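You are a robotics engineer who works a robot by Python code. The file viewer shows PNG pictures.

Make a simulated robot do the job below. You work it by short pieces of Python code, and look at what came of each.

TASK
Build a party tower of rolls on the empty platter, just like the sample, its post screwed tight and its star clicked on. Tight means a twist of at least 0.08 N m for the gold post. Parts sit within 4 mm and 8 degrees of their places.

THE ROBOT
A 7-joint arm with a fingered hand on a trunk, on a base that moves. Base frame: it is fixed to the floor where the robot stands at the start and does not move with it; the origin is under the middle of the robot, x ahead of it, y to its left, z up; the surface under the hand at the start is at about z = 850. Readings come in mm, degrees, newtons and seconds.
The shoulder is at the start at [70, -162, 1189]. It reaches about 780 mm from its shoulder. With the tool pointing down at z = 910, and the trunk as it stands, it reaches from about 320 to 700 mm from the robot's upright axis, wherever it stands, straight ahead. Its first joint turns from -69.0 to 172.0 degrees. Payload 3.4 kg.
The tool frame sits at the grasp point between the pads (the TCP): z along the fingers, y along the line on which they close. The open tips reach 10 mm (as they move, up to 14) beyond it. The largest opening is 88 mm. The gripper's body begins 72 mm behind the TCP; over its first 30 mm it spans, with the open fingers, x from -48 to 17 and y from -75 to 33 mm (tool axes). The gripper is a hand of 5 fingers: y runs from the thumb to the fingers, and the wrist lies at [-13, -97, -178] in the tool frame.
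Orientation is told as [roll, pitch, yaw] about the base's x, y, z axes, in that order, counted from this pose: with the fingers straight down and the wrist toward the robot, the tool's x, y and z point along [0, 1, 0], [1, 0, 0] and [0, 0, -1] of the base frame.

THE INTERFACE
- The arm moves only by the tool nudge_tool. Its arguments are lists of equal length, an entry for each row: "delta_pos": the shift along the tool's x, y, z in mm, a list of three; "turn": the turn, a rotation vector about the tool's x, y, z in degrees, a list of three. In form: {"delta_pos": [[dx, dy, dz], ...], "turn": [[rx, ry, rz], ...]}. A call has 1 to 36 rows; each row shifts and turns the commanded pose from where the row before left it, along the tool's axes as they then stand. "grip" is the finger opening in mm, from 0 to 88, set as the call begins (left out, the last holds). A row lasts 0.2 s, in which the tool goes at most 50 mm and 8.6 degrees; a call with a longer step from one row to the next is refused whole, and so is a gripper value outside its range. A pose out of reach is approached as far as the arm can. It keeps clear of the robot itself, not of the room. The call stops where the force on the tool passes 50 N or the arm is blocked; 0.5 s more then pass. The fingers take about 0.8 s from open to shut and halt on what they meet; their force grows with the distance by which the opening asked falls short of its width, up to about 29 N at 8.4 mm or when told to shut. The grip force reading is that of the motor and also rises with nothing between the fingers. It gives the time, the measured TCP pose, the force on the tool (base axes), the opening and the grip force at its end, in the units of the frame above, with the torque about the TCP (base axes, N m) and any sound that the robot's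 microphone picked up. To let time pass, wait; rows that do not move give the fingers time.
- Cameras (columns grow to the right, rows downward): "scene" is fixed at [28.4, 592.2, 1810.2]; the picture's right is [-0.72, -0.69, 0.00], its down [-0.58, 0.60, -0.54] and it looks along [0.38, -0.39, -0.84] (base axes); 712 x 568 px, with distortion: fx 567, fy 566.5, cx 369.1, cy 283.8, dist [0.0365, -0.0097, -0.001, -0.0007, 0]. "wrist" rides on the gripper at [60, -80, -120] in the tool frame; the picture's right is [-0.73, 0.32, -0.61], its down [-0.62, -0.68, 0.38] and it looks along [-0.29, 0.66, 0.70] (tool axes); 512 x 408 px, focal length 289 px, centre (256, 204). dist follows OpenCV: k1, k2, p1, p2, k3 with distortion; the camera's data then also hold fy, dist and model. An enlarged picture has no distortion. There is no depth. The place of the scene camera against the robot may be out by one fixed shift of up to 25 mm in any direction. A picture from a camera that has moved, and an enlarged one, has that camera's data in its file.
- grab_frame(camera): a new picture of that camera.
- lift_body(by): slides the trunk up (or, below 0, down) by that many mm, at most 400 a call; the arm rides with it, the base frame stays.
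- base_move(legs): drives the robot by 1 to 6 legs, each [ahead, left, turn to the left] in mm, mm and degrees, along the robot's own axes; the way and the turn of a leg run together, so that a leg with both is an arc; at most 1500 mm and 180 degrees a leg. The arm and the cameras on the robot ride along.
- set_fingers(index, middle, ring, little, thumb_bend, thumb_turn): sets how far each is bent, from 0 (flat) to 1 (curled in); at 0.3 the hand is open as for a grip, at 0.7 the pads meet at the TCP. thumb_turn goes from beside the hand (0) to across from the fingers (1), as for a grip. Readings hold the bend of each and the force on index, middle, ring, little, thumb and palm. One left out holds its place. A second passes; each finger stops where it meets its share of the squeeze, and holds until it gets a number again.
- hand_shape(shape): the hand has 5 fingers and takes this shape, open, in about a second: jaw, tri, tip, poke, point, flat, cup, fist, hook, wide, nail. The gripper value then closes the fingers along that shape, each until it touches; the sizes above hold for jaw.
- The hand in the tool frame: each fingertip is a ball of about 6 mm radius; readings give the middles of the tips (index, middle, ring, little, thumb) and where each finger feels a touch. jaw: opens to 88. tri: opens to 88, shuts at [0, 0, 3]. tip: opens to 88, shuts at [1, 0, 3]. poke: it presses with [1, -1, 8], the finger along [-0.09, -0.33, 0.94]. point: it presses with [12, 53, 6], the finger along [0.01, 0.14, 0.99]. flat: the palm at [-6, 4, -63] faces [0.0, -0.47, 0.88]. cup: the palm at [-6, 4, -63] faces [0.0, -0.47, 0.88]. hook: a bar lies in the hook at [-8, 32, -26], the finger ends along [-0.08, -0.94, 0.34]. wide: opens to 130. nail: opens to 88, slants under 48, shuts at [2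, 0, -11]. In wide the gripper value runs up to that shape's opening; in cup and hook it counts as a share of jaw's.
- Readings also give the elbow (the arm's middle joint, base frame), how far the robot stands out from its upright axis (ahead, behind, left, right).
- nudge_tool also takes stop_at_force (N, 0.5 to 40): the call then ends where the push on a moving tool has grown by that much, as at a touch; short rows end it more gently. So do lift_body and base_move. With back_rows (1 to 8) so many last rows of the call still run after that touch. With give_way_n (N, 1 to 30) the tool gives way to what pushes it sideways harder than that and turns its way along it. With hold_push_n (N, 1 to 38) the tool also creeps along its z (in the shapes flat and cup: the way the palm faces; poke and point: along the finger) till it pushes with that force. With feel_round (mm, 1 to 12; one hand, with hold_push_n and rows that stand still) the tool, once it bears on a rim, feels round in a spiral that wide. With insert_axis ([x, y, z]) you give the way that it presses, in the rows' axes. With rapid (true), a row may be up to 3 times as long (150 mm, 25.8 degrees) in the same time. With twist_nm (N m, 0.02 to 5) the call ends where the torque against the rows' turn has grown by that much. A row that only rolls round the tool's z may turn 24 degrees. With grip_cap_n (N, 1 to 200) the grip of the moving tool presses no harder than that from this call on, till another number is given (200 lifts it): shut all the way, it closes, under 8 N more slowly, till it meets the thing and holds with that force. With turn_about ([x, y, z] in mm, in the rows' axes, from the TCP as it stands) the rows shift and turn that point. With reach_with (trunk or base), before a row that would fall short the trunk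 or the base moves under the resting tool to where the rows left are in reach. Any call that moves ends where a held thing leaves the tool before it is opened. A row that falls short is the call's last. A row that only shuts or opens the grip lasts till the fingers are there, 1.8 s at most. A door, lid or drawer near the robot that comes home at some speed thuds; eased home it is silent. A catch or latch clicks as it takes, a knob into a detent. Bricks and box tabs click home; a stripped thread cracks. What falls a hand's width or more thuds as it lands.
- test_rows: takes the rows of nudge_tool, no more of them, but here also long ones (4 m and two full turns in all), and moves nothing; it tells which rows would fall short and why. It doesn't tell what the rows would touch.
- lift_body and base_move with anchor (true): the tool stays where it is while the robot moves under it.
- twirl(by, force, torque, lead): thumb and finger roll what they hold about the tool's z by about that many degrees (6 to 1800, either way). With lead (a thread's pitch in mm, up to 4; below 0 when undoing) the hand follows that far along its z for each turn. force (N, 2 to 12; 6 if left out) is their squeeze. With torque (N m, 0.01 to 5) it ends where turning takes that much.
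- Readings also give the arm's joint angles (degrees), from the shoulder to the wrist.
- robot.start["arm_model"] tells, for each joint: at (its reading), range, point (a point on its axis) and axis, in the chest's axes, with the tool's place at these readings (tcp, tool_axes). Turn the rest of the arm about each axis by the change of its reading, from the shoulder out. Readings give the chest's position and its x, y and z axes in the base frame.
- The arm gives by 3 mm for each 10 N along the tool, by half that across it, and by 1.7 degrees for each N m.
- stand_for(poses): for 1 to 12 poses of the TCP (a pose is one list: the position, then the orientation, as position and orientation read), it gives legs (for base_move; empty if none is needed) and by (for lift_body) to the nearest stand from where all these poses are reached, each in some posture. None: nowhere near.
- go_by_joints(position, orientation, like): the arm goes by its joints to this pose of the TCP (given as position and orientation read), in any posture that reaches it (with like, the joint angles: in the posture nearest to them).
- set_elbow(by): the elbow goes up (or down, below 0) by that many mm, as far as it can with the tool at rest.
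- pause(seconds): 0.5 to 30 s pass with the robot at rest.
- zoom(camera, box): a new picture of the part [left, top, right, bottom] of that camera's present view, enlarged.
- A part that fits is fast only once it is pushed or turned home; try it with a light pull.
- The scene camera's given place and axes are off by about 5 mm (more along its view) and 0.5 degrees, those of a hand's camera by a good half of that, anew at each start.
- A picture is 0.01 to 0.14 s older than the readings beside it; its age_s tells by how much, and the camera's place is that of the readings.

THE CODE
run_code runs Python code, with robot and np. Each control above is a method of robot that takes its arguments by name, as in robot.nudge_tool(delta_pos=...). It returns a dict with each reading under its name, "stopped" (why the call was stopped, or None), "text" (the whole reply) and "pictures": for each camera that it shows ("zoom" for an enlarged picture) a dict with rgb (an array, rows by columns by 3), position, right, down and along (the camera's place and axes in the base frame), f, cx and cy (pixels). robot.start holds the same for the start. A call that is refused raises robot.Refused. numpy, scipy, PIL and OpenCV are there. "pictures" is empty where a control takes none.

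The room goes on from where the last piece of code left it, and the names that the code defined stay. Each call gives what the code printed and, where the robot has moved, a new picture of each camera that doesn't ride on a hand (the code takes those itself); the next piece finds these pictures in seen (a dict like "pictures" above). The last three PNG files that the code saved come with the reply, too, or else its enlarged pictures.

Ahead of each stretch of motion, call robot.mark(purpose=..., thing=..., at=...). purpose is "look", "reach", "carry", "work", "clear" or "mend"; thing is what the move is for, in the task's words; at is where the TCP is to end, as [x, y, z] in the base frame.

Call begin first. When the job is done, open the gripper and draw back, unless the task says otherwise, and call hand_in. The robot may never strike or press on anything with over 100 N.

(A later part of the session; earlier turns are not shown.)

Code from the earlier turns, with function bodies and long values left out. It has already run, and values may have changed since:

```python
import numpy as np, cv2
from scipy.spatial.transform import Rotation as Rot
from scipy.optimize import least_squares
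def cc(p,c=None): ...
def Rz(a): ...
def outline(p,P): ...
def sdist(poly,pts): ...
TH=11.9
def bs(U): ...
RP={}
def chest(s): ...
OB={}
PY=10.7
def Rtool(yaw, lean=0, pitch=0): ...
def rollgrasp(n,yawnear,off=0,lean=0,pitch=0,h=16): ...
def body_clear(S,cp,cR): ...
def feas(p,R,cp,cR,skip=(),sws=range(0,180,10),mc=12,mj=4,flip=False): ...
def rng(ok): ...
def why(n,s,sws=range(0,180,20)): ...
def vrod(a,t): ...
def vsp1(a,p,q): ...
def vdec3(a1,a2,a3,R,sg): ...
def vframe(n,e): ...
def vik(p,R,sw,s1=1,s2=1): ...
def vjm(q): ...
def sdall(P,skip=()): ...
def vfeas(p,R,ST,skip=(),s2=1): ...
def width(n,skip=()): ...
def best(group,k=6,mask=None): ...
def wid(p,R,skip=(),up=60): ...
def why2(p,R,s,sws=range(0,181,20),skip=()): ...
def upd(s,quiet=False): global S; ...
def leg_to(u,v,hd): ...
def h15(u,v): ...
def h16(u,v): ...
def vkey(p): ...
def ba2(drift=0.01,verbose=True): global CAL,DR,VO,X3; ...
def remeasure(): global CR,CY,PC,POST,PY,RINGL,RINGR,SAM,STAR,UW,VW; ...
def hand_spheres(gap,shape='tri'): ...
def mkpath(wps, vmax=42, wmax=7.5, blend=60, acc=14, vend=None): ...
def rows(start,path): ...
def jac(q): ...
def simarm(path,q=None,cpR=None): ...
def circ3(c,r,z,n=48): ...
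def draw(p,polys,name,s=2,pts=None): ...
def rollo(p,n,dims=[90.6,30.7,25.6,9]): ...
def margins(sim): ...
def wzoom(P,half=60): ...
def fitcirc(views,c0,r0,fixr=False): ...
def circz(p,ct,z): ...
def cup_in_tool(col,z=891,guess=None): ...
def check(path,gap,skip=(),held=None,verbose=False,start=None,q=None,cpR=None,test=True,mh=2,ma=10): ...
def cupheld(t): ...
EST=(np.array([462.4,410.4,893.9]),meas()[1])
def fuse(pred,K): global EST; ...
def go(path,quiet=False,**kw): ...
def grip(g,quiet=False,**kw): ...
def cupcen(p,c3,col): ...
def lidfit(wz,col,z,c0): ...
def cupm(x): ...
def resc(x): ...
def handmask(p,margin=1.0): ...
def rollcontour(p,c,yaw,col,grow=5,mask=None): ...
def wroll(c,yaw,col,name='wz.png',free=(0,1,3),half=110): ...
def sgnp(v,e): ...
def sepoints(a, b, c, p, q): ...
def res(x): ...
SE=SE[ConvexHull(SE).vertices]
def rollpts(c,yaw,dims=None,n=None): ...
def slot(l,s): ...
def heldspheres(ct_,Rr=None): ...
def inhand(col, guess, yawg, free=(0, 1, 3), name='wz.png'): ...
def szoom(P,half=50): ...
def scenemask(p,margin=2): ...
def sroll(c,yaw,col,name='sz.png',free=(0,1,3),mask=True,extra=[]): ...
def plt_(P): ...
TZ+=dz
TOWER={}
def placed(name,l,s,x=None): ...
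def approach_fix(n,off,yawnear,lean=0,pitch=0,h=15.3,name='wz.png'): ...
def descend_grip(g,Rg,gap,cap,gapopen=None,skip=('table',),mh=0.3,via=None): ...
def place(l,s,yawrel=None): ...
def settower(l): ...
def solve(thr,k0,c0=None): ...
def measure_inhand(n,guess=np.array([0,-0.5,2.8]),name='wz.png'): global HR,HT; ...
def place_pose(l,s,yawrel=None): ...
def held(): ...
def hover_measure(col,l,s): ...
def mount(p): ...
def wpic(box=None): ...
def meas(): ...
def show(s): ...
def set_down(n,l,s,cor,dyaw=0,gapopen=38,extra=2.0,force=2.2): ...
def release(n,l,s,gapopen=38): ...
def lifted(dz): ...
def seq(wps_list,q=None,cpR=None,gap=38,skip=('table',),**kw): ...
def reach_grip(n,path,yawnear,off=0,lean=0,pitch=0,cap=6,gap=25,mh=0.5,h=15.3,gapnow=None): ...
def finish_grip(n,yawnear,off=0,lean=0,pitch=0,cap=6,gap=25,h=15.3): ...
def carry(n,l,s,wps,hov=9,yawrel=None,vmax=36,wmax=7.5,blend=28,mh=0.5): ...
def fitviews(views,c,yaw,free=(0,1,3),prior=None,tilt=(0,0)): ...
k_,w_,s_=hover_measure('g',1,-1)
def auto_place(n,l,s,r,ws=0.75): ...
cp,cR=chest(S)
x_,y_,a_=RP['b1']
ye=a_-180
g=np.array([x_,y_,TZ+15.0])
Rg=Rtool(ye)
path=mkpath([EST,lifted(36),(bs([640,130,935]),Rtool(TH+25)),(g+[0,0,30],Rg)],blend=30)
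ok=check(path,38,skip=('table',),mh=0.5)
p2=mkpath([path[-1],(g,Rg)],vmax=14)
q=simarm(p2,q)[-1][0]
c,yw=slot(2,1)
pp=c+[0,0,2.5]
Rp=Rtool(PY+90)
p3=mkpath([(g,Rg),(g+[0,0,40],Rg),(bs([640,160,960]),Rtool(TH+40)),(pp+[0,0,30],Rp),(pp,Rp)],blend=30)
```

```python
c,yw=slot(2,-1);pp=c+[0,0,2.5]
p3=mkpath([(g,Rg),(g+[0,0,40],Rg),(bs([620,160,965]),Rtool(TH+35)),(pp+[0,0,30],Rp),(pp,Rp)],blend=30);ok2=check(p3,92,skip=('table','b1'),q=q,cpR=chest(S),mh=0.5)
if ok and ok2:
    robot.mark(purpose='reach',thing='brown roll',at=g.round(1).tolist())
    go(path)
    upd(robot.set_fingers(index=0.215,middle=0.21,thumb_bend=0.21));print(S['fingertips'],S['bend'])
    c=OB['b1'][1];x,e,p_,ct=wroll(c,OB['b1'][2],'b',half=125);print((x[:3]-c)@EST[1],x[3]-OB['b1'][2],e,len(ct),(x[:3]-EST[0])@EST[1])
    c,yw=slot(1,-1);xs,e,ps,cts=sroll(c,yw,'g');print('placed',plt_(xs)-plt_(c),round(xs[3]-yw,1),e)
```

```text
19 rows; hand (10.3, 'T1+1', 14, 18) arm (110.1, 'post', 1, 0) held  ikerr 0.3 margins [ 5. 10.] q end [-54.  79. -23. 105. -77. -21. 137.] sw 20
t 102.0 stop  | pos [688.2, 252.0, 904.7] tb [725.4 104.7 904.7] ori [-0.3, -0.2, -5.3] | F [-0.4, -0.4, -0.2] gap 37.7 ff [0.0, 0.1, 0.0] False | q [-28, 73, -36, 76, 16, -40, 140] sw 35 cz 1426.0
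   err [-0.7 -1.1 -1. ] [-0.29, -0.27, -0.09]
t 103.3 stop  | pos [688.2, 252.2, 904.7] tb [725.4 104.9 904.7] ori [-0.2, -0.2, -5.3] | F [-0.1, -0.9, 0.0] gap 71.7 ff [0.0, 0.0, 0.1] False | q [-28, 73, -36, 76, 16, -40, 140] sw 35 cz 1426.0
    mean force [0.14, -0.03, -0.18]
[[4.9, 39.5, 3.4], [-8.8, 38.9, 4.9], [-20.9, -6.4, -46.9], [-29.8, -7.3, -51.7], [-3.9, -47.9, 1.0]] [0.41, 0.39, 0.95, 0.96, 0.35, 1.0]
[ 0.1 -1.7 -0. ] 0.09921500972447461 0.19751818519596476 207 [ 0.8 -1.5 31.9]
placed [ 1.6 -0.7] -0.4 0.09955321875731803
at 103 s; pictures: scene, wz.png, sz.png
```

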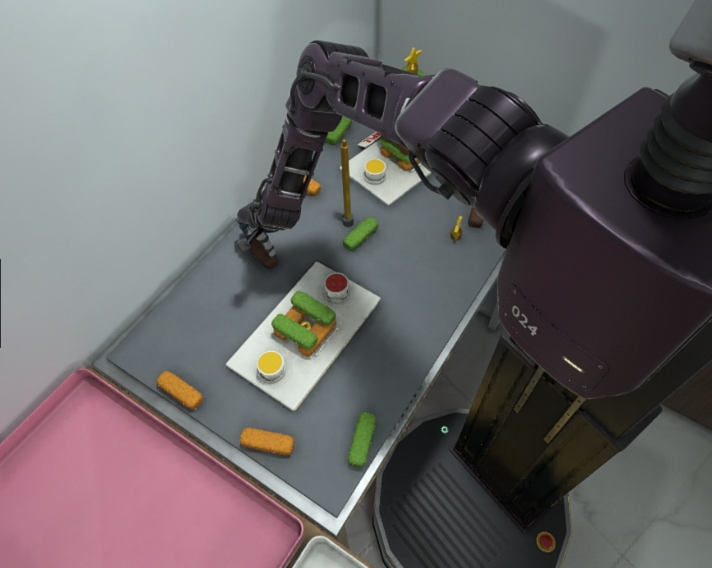

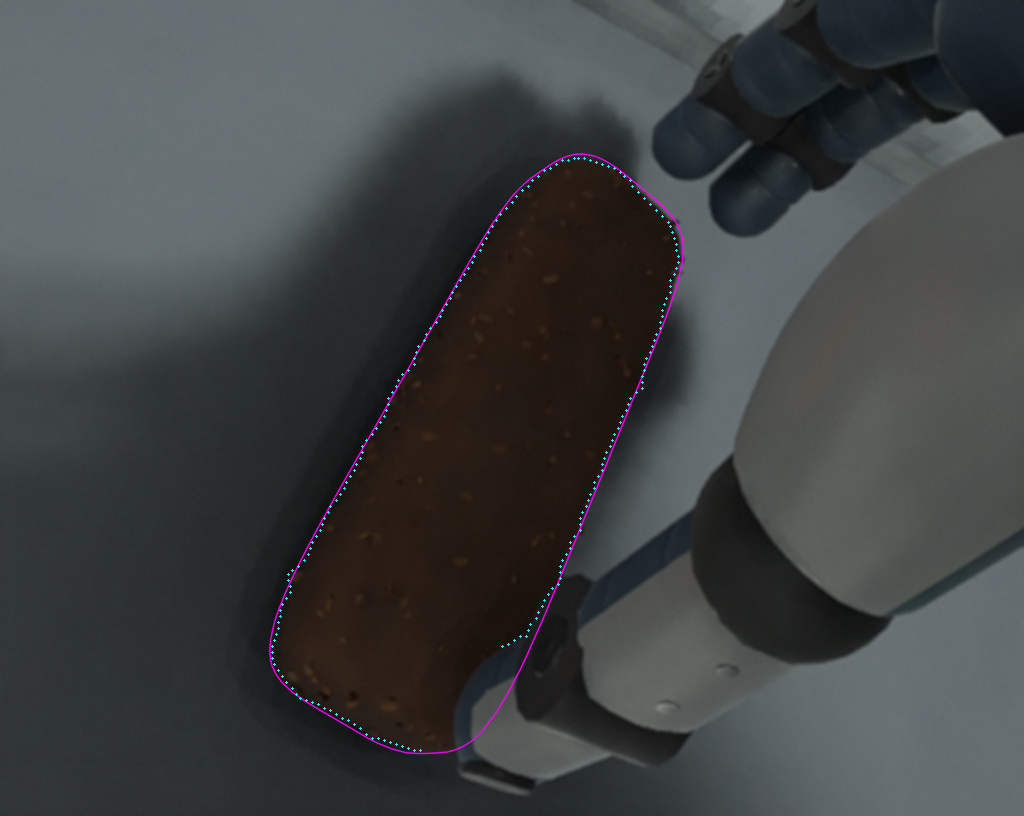

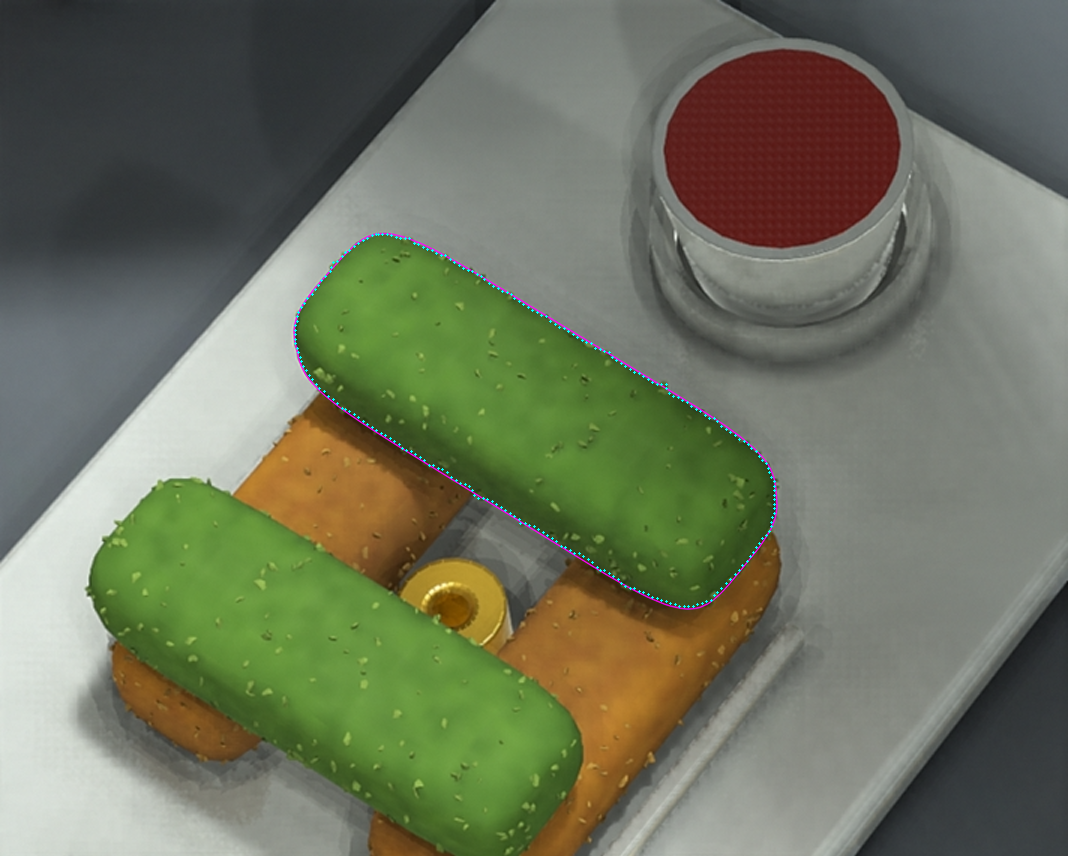

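```python
upd(robot.pause(seconds=0.5));print(S['fingertips'],S['bend'])
```

```text
t 103.8 stop  | pos [688.2, 252.2, 904.7] tb [725.4 104.9 904.7] ori [-0.2, -0.2, -5.3] | F [0.1, -0.1, 0.2] gap 85.2 ff [0.1, 0.0, 0.1] False | q [-28, 73, -36, 76, 16, -40, 140] sw 35 cz 1426.0
    mean force [0.15, -0.17, -0.08]
[[4.7, 45.1, 1.3], [-9.1, 47.1, 3.8], [-20.9, -6.4, -46.9], [-29.8, -7.3, -51.7], [-5.2, -54.7, -0.6]] [0.36, 0.32, 0.95, 0.96, 0.22, 0.99]
at 104 s; pictures: scene
```

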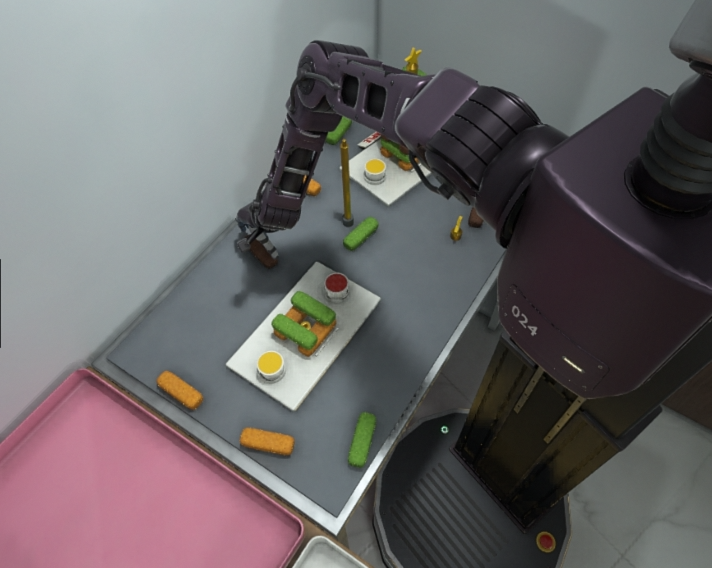

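```python
upd(robot.pause(seconds=1.2));print(S['fingertips'],S['bend'])
```

```text
t 105.0 stop  | pos [688.2, 252.2, 904.7] tb [725.4 104.9 904.7] ori [-0.2, -0.2, -5.3] | F [-0.2, 0.4, -0.1] gap 92.6 ff [0.0, 0.0, 0.0] False | q [-28, 73, -36, 76, 16, -40, 140] sw 35 cz 1426.0
    mean force [0.02, -0.03, 0.1]
[[5.0, 51.9, 1.5], [-9.3, 62.9, 0.9], [-20.9, -6.4, -46.9], [-29.8, -7.3, -51.7], [-5.2, -54.7, -0.6]] [0.3, 0.21, 0.95, 0.96, 0.22, 0.99]
at 105 s; pictures: scene
```

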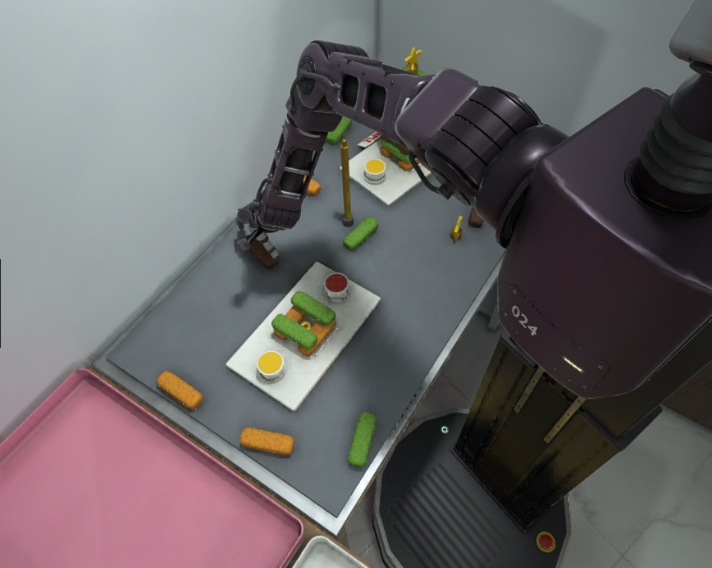

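```python
g=np.array([x_,y_,TZ+14.3])+Rg@[2.0,-1.4-3.0,0]
go(mkpath([EST,(g+[0,0,22],Rg)],vmax=4,acc=3),grip_cap_n=200);print(S['fingertips'],S['bend'])
```

```text
t 106.2 stop  | pos [683.8, 256.5, 898.5] tb [722.  110.  898.5] ori [0.1, 0.2, -5.4] | F [0.1, -0.2, 0.2] gap 100.5 ff [0.1, 0.1, 0.0] False | q [-26, 72, -36, 75, 16, -40, 139] sw 37 cz 1426.0
   err [-1.   0.9  1. ] [0.14, 0.18, -0.1]
[[6.3, 58.8, -1.9], [-9.3, 62.9, 0.9], [-20.9, -6.4, -46.9], [-29.8, -7.3, -51.7], [-4.4, -55.5, -0.5]] [0.21, 0.21, 0.95, 0.96, 0.22, 0.99]
at 106 s; pictures: scene
```

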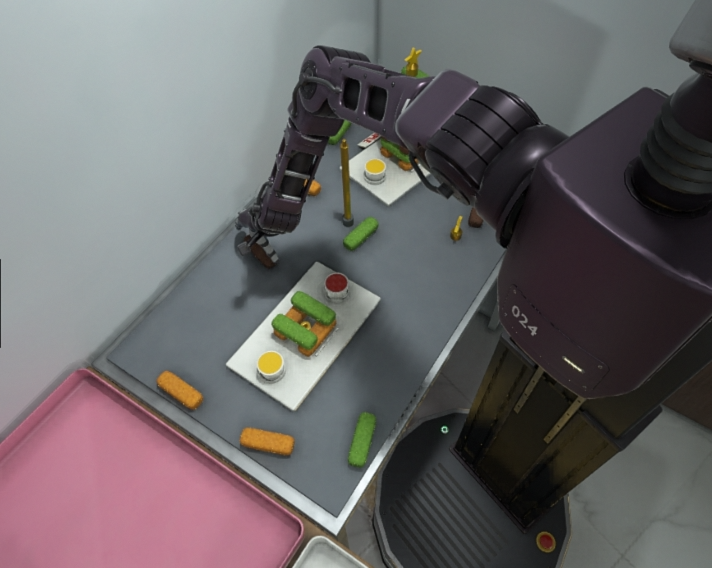

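```python
c=OB['b1'][1];x,e,p_,ct=wroll(c,OB['b1'][2],'b',None,half=125);print((x[:3]-c)@EST[1],e)
g=np.array([x[0],x[1],TZ+14.3])-Rg@[-1.0,1.2,0]
go(mkpath([EST,(g+[0,0,16],Rg),(g,Rg)],vmax=9,acc=5,blend=4),stop_at_force=3)
if not S['stopped']:
    grip(85,grip_cap_n=6);print(S['fingertips'],S['bend'])
    x,e,p_,ct=wroll(c,OB['b1'][2],'b',half=140);HT=(x[:3]-EST[0])@EST[1];print(HT,x[3]-OB['b1'][2],e,len(ct))
```

```text
[ 0.1 -2.5  0. ] 0.18960334567301618
t 107.7 stop  | pos [685.9, 255.0, 876.0] tb [723.7 108.1 876. ] ori [0.1, 0.2, -5.3] | F [0.2, 0.5, -0.2] gap 100.6 ff [0.0, 0.1, 0.0] False | q [-22, 67, -37, 68, 15, -37, 135] sw 42 cz 1426.0
   err [1.5 0.2 1. ] [0.12, 0.16, 0.01]
t 108.4 stop  | pos [686.3, 254.8, 876.4] tb [724.1 107.8 876.4] ori [0.2, 0.2, -5.3] | F [1.5, -0.2, 0.2] gap 84.2 ff [2.0, 1.0, 2.6] False | q [-23, 67, -37, 68, 15, -37, 135] sw 41 cz 1426.0
    mean force [0.11, -0.28, 0.36]
    touch [[5.6, 45.2, -1.8], [-6.7, 44.6, 2.7], None, None, [-0.1, -44.7, -3.0]]
[[6.6, 52.0, 2.3], [-8.4, 50.0, 3.3], [-20.9, -6.4, -46.9], [-29.8, -7.3, -51.7], [0.0, -52.1, 0.2]] [0.29, 0.3, 0.95, 0.96, 0.16, 0.96]
[-0.1 -0.   2.5] -0.3672339145033163 0.30082771936420716 163
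at 108 s; pictures: scene, wz.png
```

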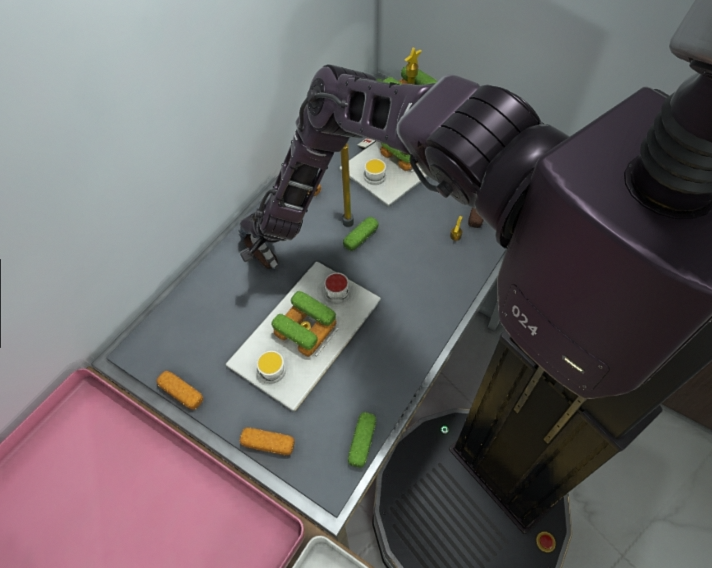

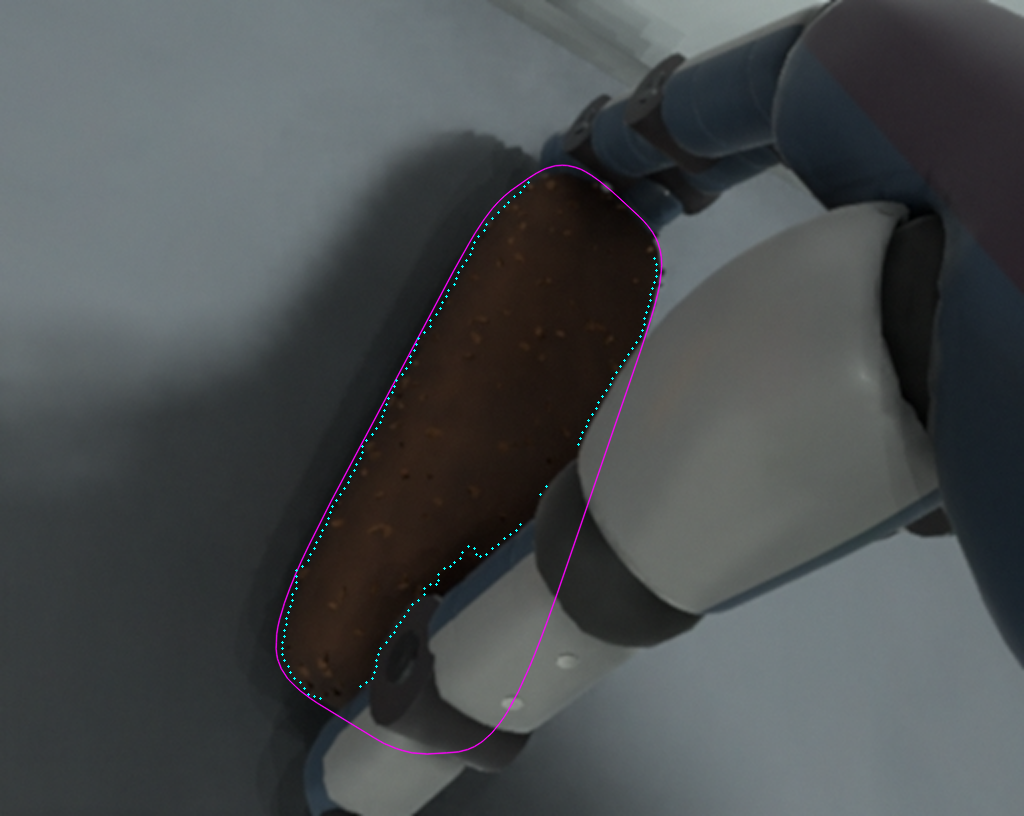

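```python
grip(78,grip_cap_n=6);print(S['fingertips'])
robot.mark(purpose='carry',thing='brown roll',at=(slot(2,-1)[0]+[0,0,2.5]).round(1).tolist())
if S['finger forces'][4]>3.5:
    go(mkpath([EST,lifted(14)],vmax=6,acc=4));print(S['fingertips'])
    cg=EST[0]+EST[1]@HT;x,e,p_,ct=wroll(cg,OB['b1'][2],'b',half=140);print((x[:3]-EST[0])@EST[1],x[3]-OB['b1'][2],e,len(ct))
    xs,es,ps,cts=sroll(cg,OB['b1'][2],'b');print((xs[:3]-EST[0])@EST[1],xs[3]-OB['b1'][2],es,len(cts))
```

```text
t 109.2 stop  | pos [686.0, 255.0, 876.5] tb [723.8 108.1 876.5] ori [0.2, 0.0, -5.4] | F [1.4, -0.5, 1.7] gap 82.6 ff [4.0, 3.5, 6.7] False | q [-23, 67, -37, 68, 15, -38, 135] sw 42 cz 1426.0
    mean force [1.03, -0.05, 1.46]
    touch [[5.6, 45.4, -1.5], [-8.5, 46.1, 3.0], None, None, [0.2, -44.7, -3.5]]
[[7.1, 50.6, 2.2], [-8.5, 49.6, 3.5], [-21.1, -5.5, -50.6], [-30.1, -8.4, -53.9], [-0.4, -50.0, 1.9]]
t 110.6 stop  | pos [686.1, 255.3, 892.0] tb [724.  108.3 892. ] ori [0.2, 0.2, -5.4] | F [-0.2, -0.1, -0.6] gap 86.9 ff [4.0, 2.7, 6.7] False | q [-25, 70, -36, 72, 16, -39, 137] sw 39 cz 1426.0
    touch [[5.7, 44.6, 0.1], [-8.6, 43.5, 3.3], None, None, [0.5, -44.5, -2.1]]
   err [-0.1  1.   1.8] [0.09, 0.13, -0.1]
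[[7.4, 48.8, 2.4], [-8.5, 49.6, 3.5], [-20.9, -5.0, -54.7], [-30.9, -5.5, -58.8], [-0.4, -50.9, 0.6]]
[-0.2 -1.   2.5] -0.5744857455454735 0.2768922747961116 152
[-0.6  0.4  2.5] -0.5155108372814254 0.2370227439914574 62
at 111 s; pictures: scene, wz.png, sz.png
```

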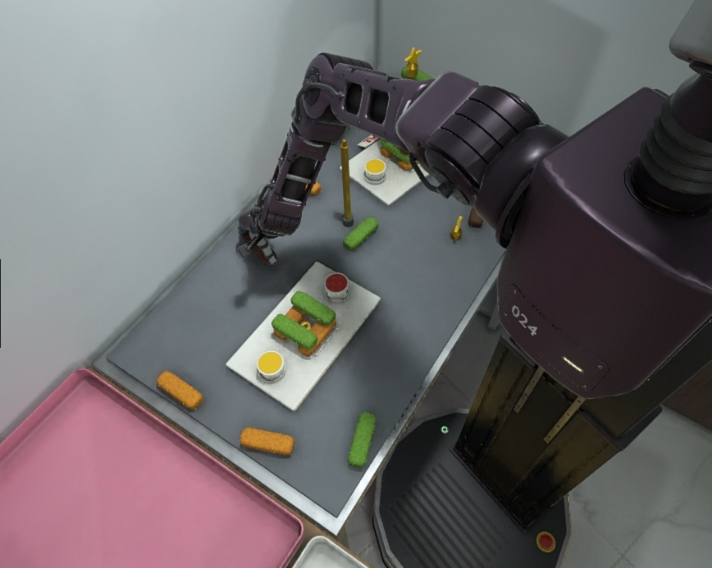

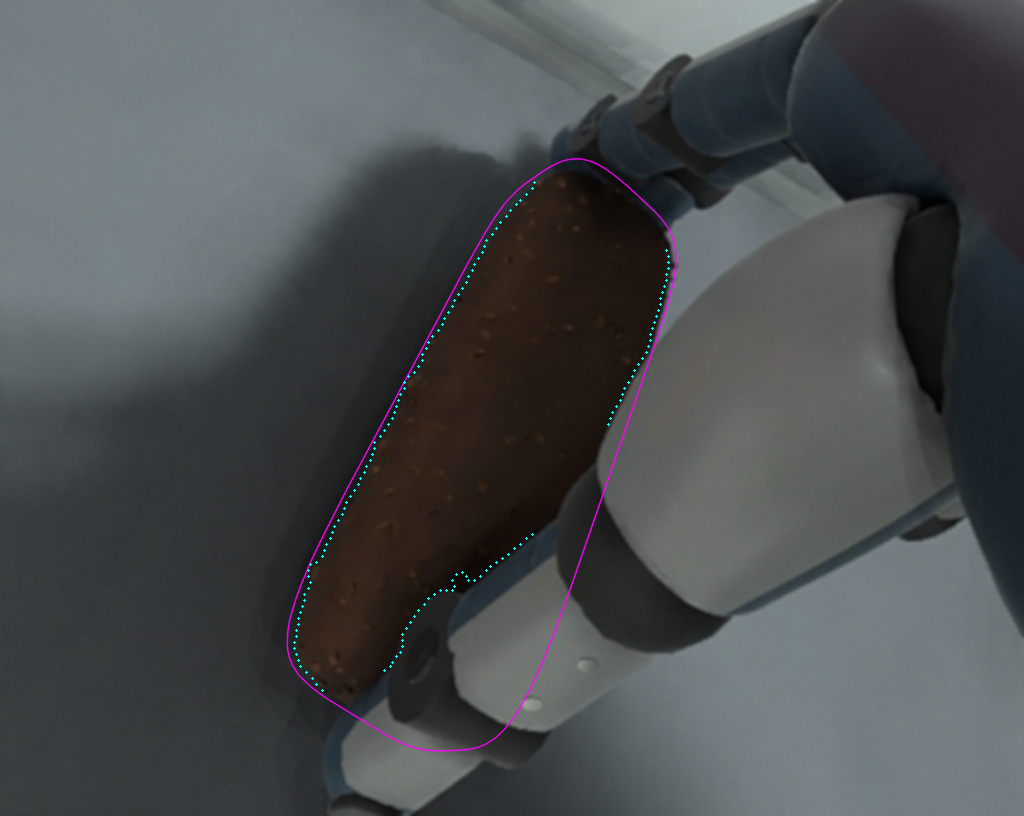

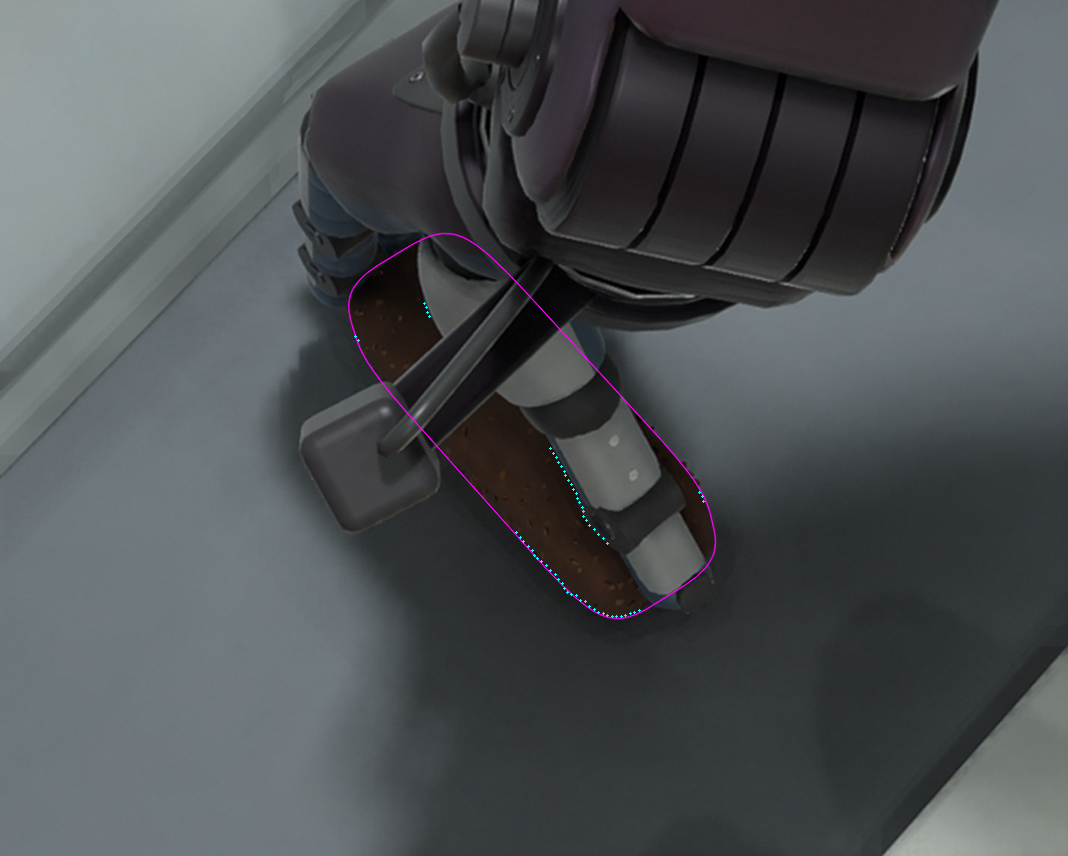

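```python
HT=np.array([-0.3,-0.2,4.3]);HR=EST[1].T@Rz(OB['b1'][2]-180-0.5);OB.pop('b1')
pp,Rp=place_pose(2,-1,0)
path=mkpath([EST,lifted(28),(bs([620,160,965]),Rtool(TH+35)),(pp+[0,0,28],Rp),(pp+[0,0,11],Rp)],vmax=36,wmax=7.5,acc=8,blend=28)
if check(path+[(pp+[0,0,1],Rp)],90,skip=('table',),held=held(),mh=0.5):
    go(path);r=hover_measure('b',2,-1)
```

```text
21 rows; hand (12.0, 'T1+1', 14, 20) arm (116.1, 'post', 0, 0) held [(1.3, 'T1+1', 16, 20), (11.3, 'T1+1', 16, 19)] ikerr 0.3 margins [11. 16.] q end [-46.  82. -34. 106. -76. -25. 139.] sw 16
t 115.0 stop  | pos [454.8, 306.0, 950.6] tb [508.1 205.6 950.6] ori [0.0, 0.2, 100.8] | F [-0.1, -0.1, -0.5] gap 85.9 ff [3.8, 2.9, 6.5] False | q [-46, 85, -36, 109, -74, -28, 138] sw 12 cz 1426.0
    touch [[5.6, 44.5, 1.0], [-6.4, 45.1, 3.5], None, None, [-0.3, -45.3, -2.7]]
   err [-0.4 -1.7 -0.8] [-0.01, -0.2, -0.06]
vs slot: kin [-0.4, -0.9, -0.0] wrist [0.5, -1.2, 0.2] 0.24 167 tilt -57.1 scene [-1.4, -2.7, 0.8] 0.32 187 height 10.5
at 115 s; pictures: scene, wz.png, sz.png
```

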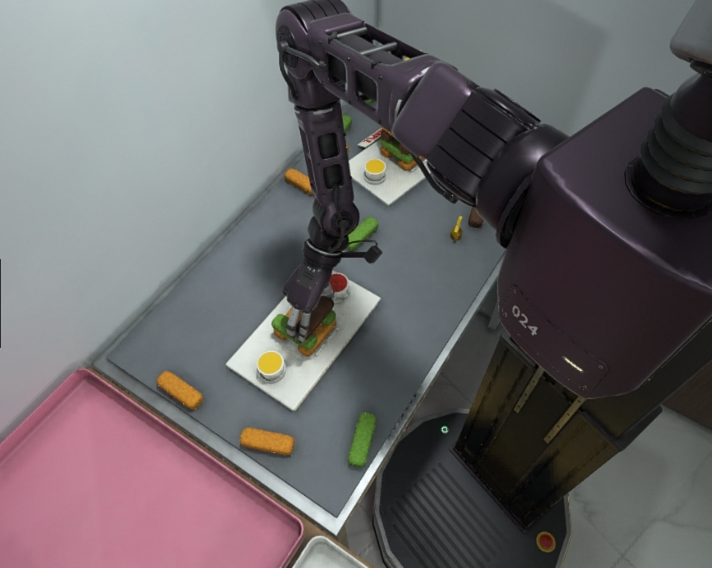

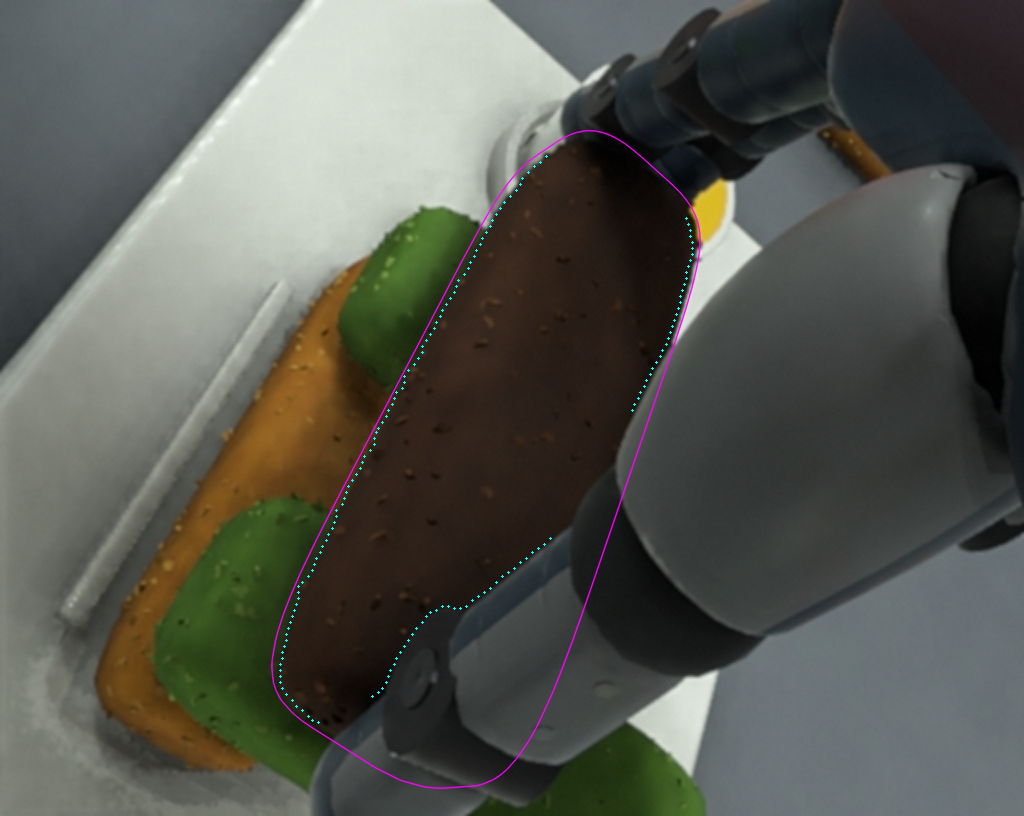

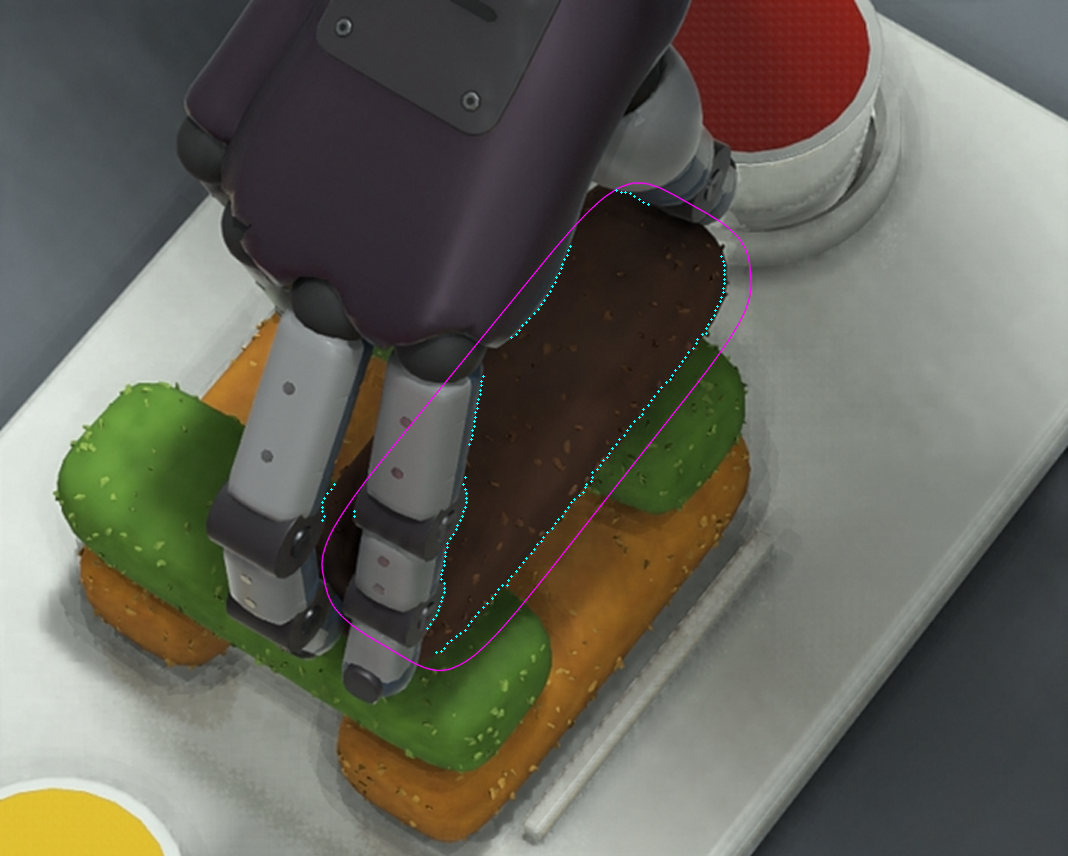

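```python
def fitviews(views,c,yaw,free=(0,1,3),prior=None,tilt=(0,0)):
    x0=np.array([*c,yaw,*tilt],float);free=list(free)
    def model(x): return (SE@(Rz(x[3])@Rot.from_euler('xy',x[4:6],degrees=True).as_matrix()).T)+x[:3]
    def res(y):
        x=x0.copy();x[free]=y[:len(free)];P=model(x);r=[];b=-0.2+(0 if 2 in free else 0.4*np.tanh(y[-1]))
        for p,ct in views:
            q=cc(p);r.append(sdist(outline(q,P),ct)*((x[:3]-q['position'])@q['along'])/q['f']-b)
        return np.r_[np.concatenate(r),[y[-1]*0.1]*8]
    s=least_squares(res,np.r_[x0[free],0],loss='cauchy',f_scale=1.0);s=least_squares(res,s.x,loss='cauchy',f_scale=0.35)
    x=x0.copy();x[free]=s.x[:len(free)];return x,float(np.median(np.abs(s.fun[:-8]))),model(x)
c,yw=slot(2,-1);cg=EST[0]+EST[1]@HT
ps=szoom(cg);cts=rollcontour(ps,cg,yw,'b',mask=scenemask(ps));k=(cts[:,0]*1.5+cts[:,1]*1.5*0.72>935)&(cts[:,1]*1.5>235)|((cts[:,0]*1.5<340));cts=cts[k]
pw=wzoom(cg,125);ctw=rollcontour(pw,cg,yw,'b',mask=handmask(pw,3))
for dz_ in(0,-2,-4):
    a=fitviews([(ps,cts)],cg+[0,0,dz_],yw);b=fitviews([(pw,ctw)],cg+[0,0,dz_],yw);print(dz_,'scene',plt_(a[0])-plt_(c),round(a[0][3]-yw,1),round(a[1],2),'wrist',plt_(b[0])-plt_(c),round(b[0][3]-yw,1),round(b[1],2))
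def tower_offset(l,s,col):
    c,yw=TOWER[l,s];p=wzoom(c,130);m=handmask(p,3);cv2.fillPoly(m,[outline(cc(p),rollpts(EST[0]+EST[1]@HT,np.degrees(np.arctan2(*(EST[1]@HR)[1::-1,0])),[97,37,31])).astype(np.int32)],1)
    ct=rollcontour(p,c,yw,col,mask=m);x,e,P=fitviews([(p,ct)],c,yw,(0,1));return plt_(x)-plt_(c),round(e,2),len(ct)
TOWER[1,-1]=(slot(1,-1)[0]+Rz(PY)@[1.6,-0.7,0],slot(1,-1)[1]-0.4);TOWER[1,1]=(slot(1,1)[0]+Rz(PY)@[0.1,0.4,0],slot(1,1)[1]-0.2)
print(tower_offset(1,-1,'g'),tower_offset(1,1,'g'))
draw(pw,[outline(cc(pw),rollpts(*TOWER[k])) for k in((1,-1),(1,1),(0,-1))]+[outline(cc(pw),rollpts(cg,yw))],'wz.png');draw(ps,[outline(cc(ps),rollpts(cg,yw))],'sz.png',1.5);
```

```text
0 scene [ 2.7 -2.4] 1.3 0.12 wrist [ 1. -1.] 0.4 0.3
-2 scene [ 3.5 -3.3] 1.3 0.11 wrist [ 1.7 -0.4] 0.4 0.22
-4 scene [ 4.3 -4.1] 1.3 0.11 wrist [2.6 0.4] 0.2 0.22
(array([-1.9,  0.2]), 0.11, 80) (array([-1.4, -0.3]), 0.15, 32)
at 115 s; pictures: wz.png, sz.png
```

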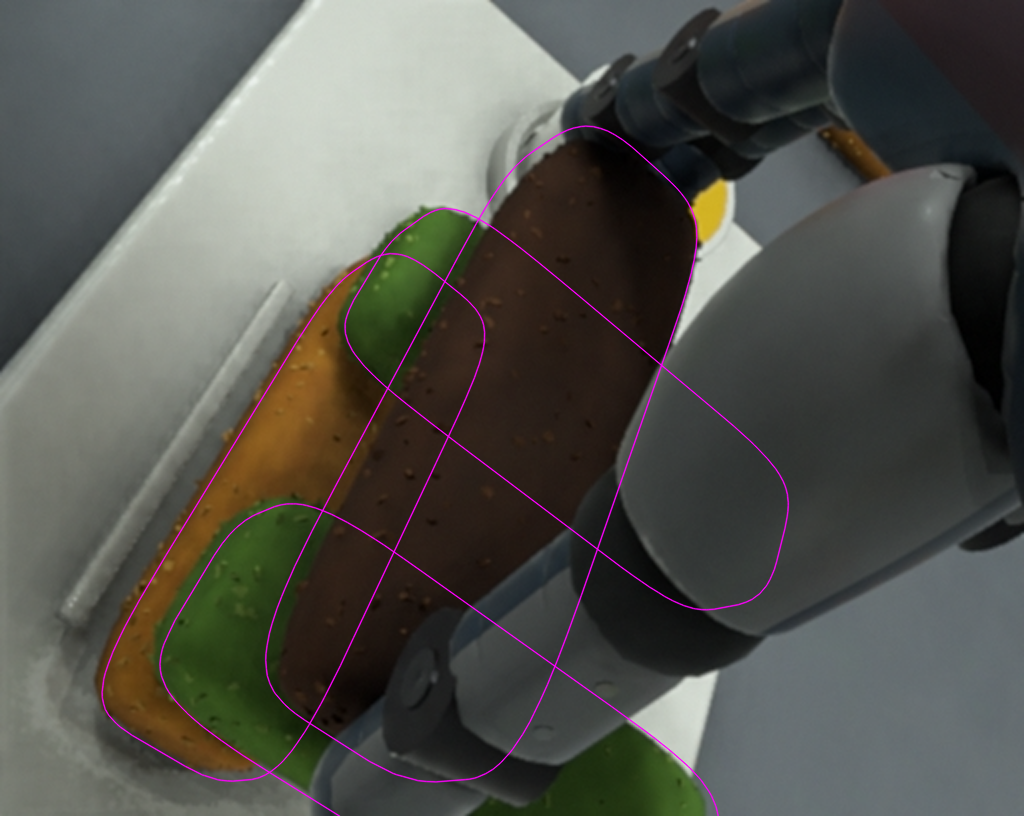

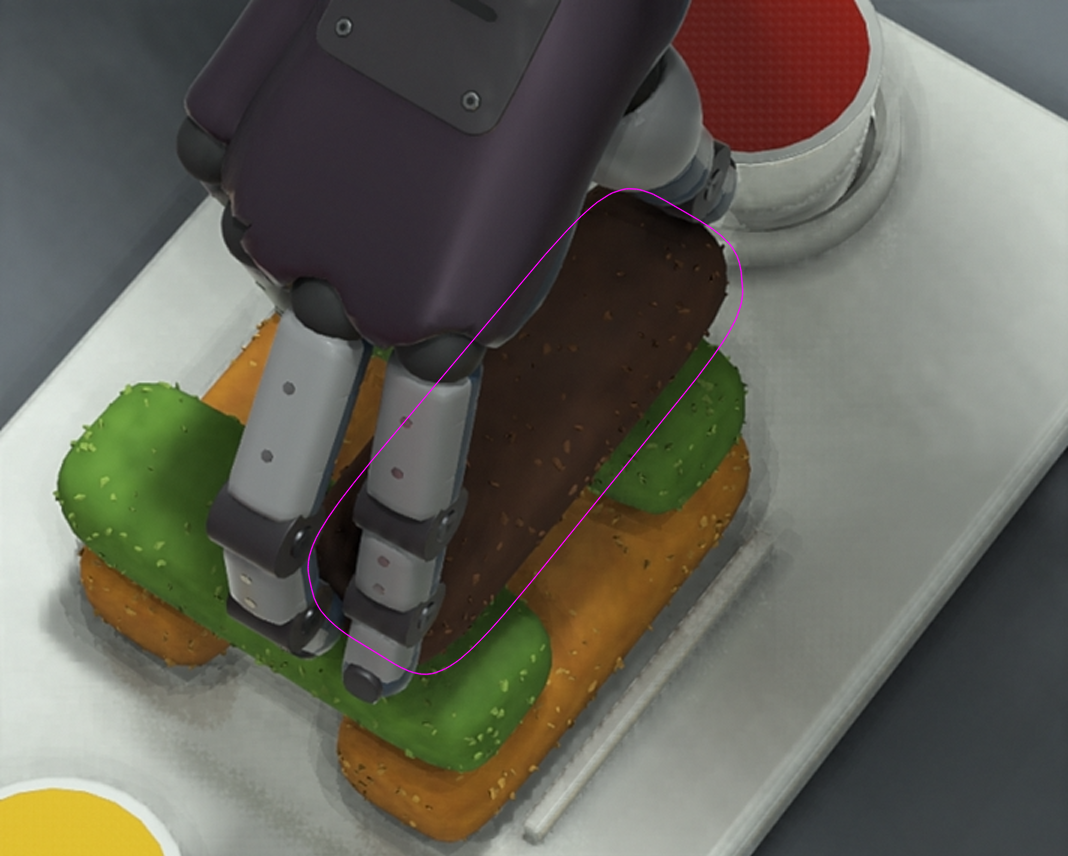

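```python
pw2=dict(pw);pw2['position']=pw['position']+Rz(PY)@[1.7,0,0]
for fr in [(0,1,2,3),(0,1,2,3,4),(0,1,2,3,4,5)]:
    x,e,P=fitviews([(ps,cts),(pw2,ctw)],cg+Rz(PY)@[2.5,-1.5,0],yw,fr);print(fr,plt_(x)-plt_(c),round(x[2]-c[2],1),x[3]-yw,x[4:],round(e,2))
draw(pw2,[outline(cc(pw2),P)],'wz.png');draw(ps,[outline(cc(ps),P)],'sz.png',1.5);
```

```text
(0, 1, 2, 3) [4.5 0.5] 6.2 0.3977242666798162 [0. 0.] 0.26
(0, 1, 2, 3, 4) [3.7 0.8] 6.8 -0.0755431159932698 [-14.3   0. ] 0.22
(0, 1, 2, 3, 4, 5) [ 3.  -0.4] 9.0 -1.3358608946006285 [-13.2   3.8] 0.18
at 115 s; pictures: wz.png, sz.png
```

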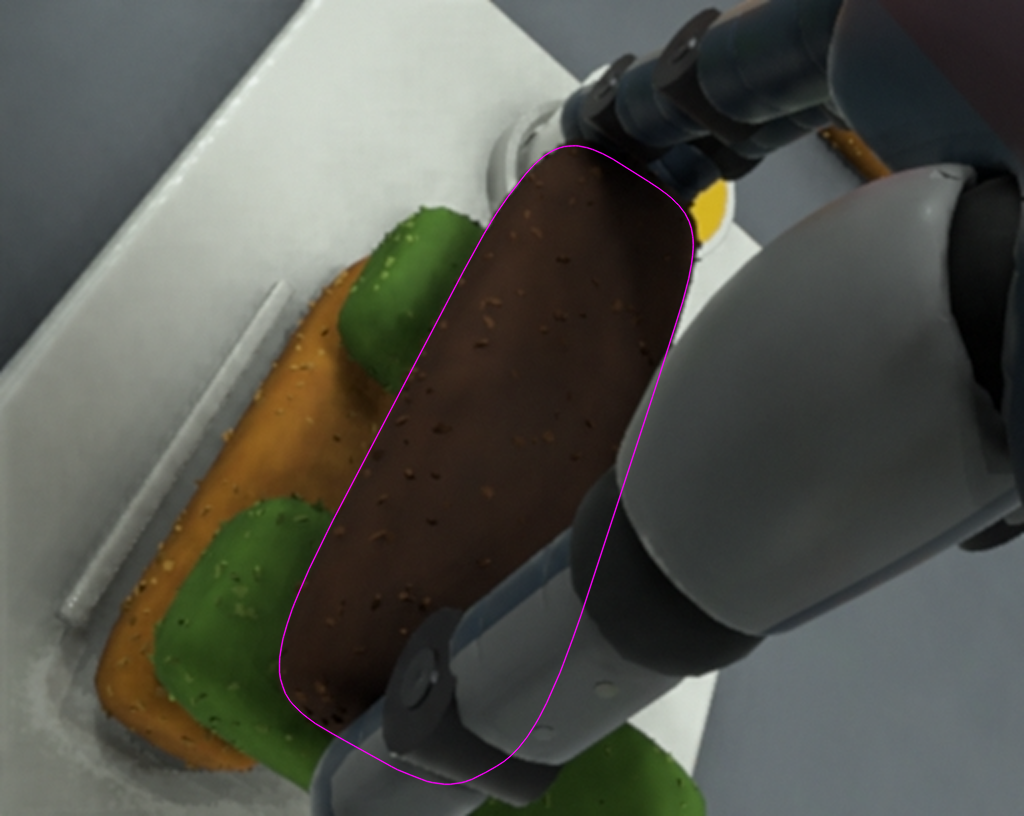

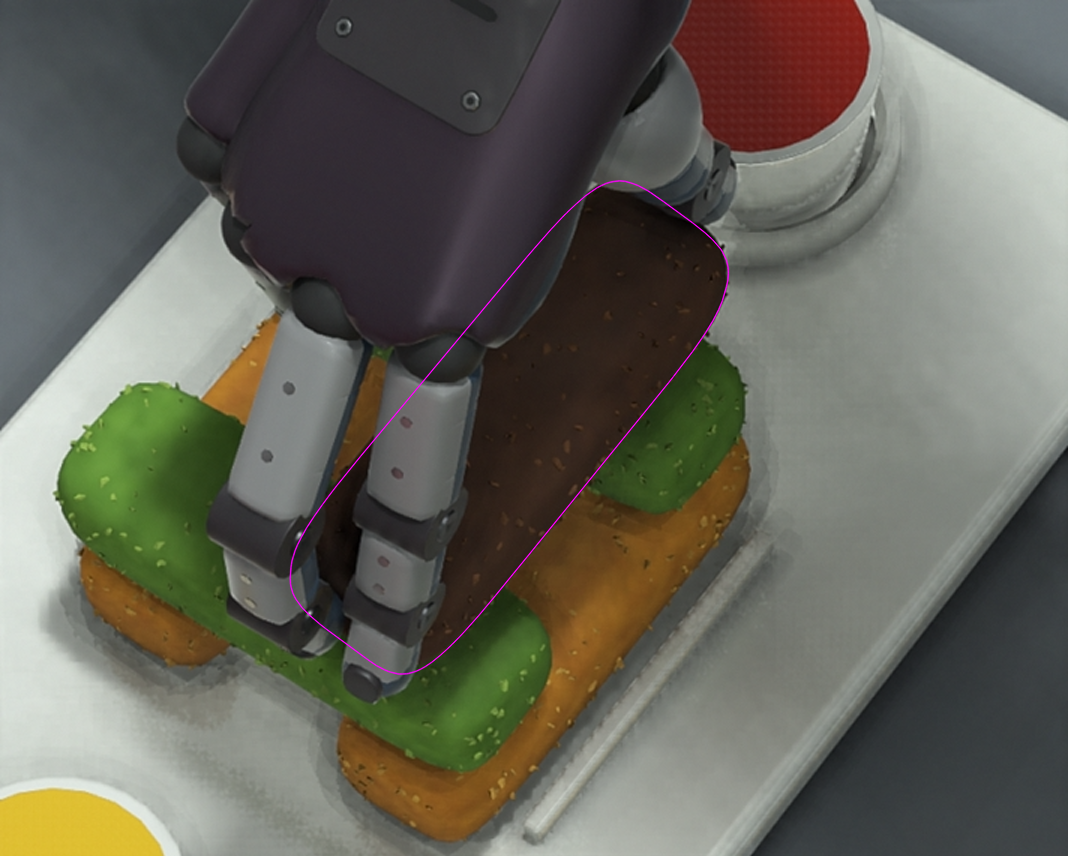

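```python
h=set_down('b1',2,-1,[-2.6,0.7],0.3,extra=2.5,force=3.0)
def brown_end_fit():
    cg=EST[0]+EST[1]@HT
    ps=szoom(c);cts=rollcontour(ps,c,yw,'b',mask=scenemask(ps));k=(cts[:,0]*1.5+cts[:,1]*1.5*0.72>945)&(cts[:,1]*1.5>235);cts=cts[k]
    to=tower_offset(1,-1,'g');pw=wzoom(c,125);ctw=rollcontour(pw,c,yw,'b',mask=handmask(pw,3));pw['position']=pw['position']-Rz(PY)@[*to[0],0];print('tower',to)
    for fr in [(0,1,3),(0,1,2,3,4,5)]:
        x,e,P=fitviews([(ps,cts),(pw,ctw)],c,yw,fr);print(fr,plt_(x)-plt_(c),round(x[2]-c[2],1),round(x[3]-yw,1),x[4:],round(e,2))
    draw(pw,[outline(cc(pw),rollpts(c,yw))],'wz.png');draw(ps,[outline(cc(ps),rollpts(c,yw))],'sz.png',1.5)
brown_end_fit()
```

```text
down: stopped height -0.3 [0.3, 0.4, 1.0] [4.8, 2.6, 0.1, 0.0, 6.9, 0.1]
tower (array([-3.,  0.]), 0.22, 90)
(0, 1, 3) [ 1.1 -0.3] 0.0 0.2 [0. 0.] 0.36
(0, 1, 2, 3, 4, 5) [ 1.4 -0.1] -0.8 -1.8 [-11.7   4.4] 0.21
at 117 s; pictures: scene, wz.png, sz.png
```

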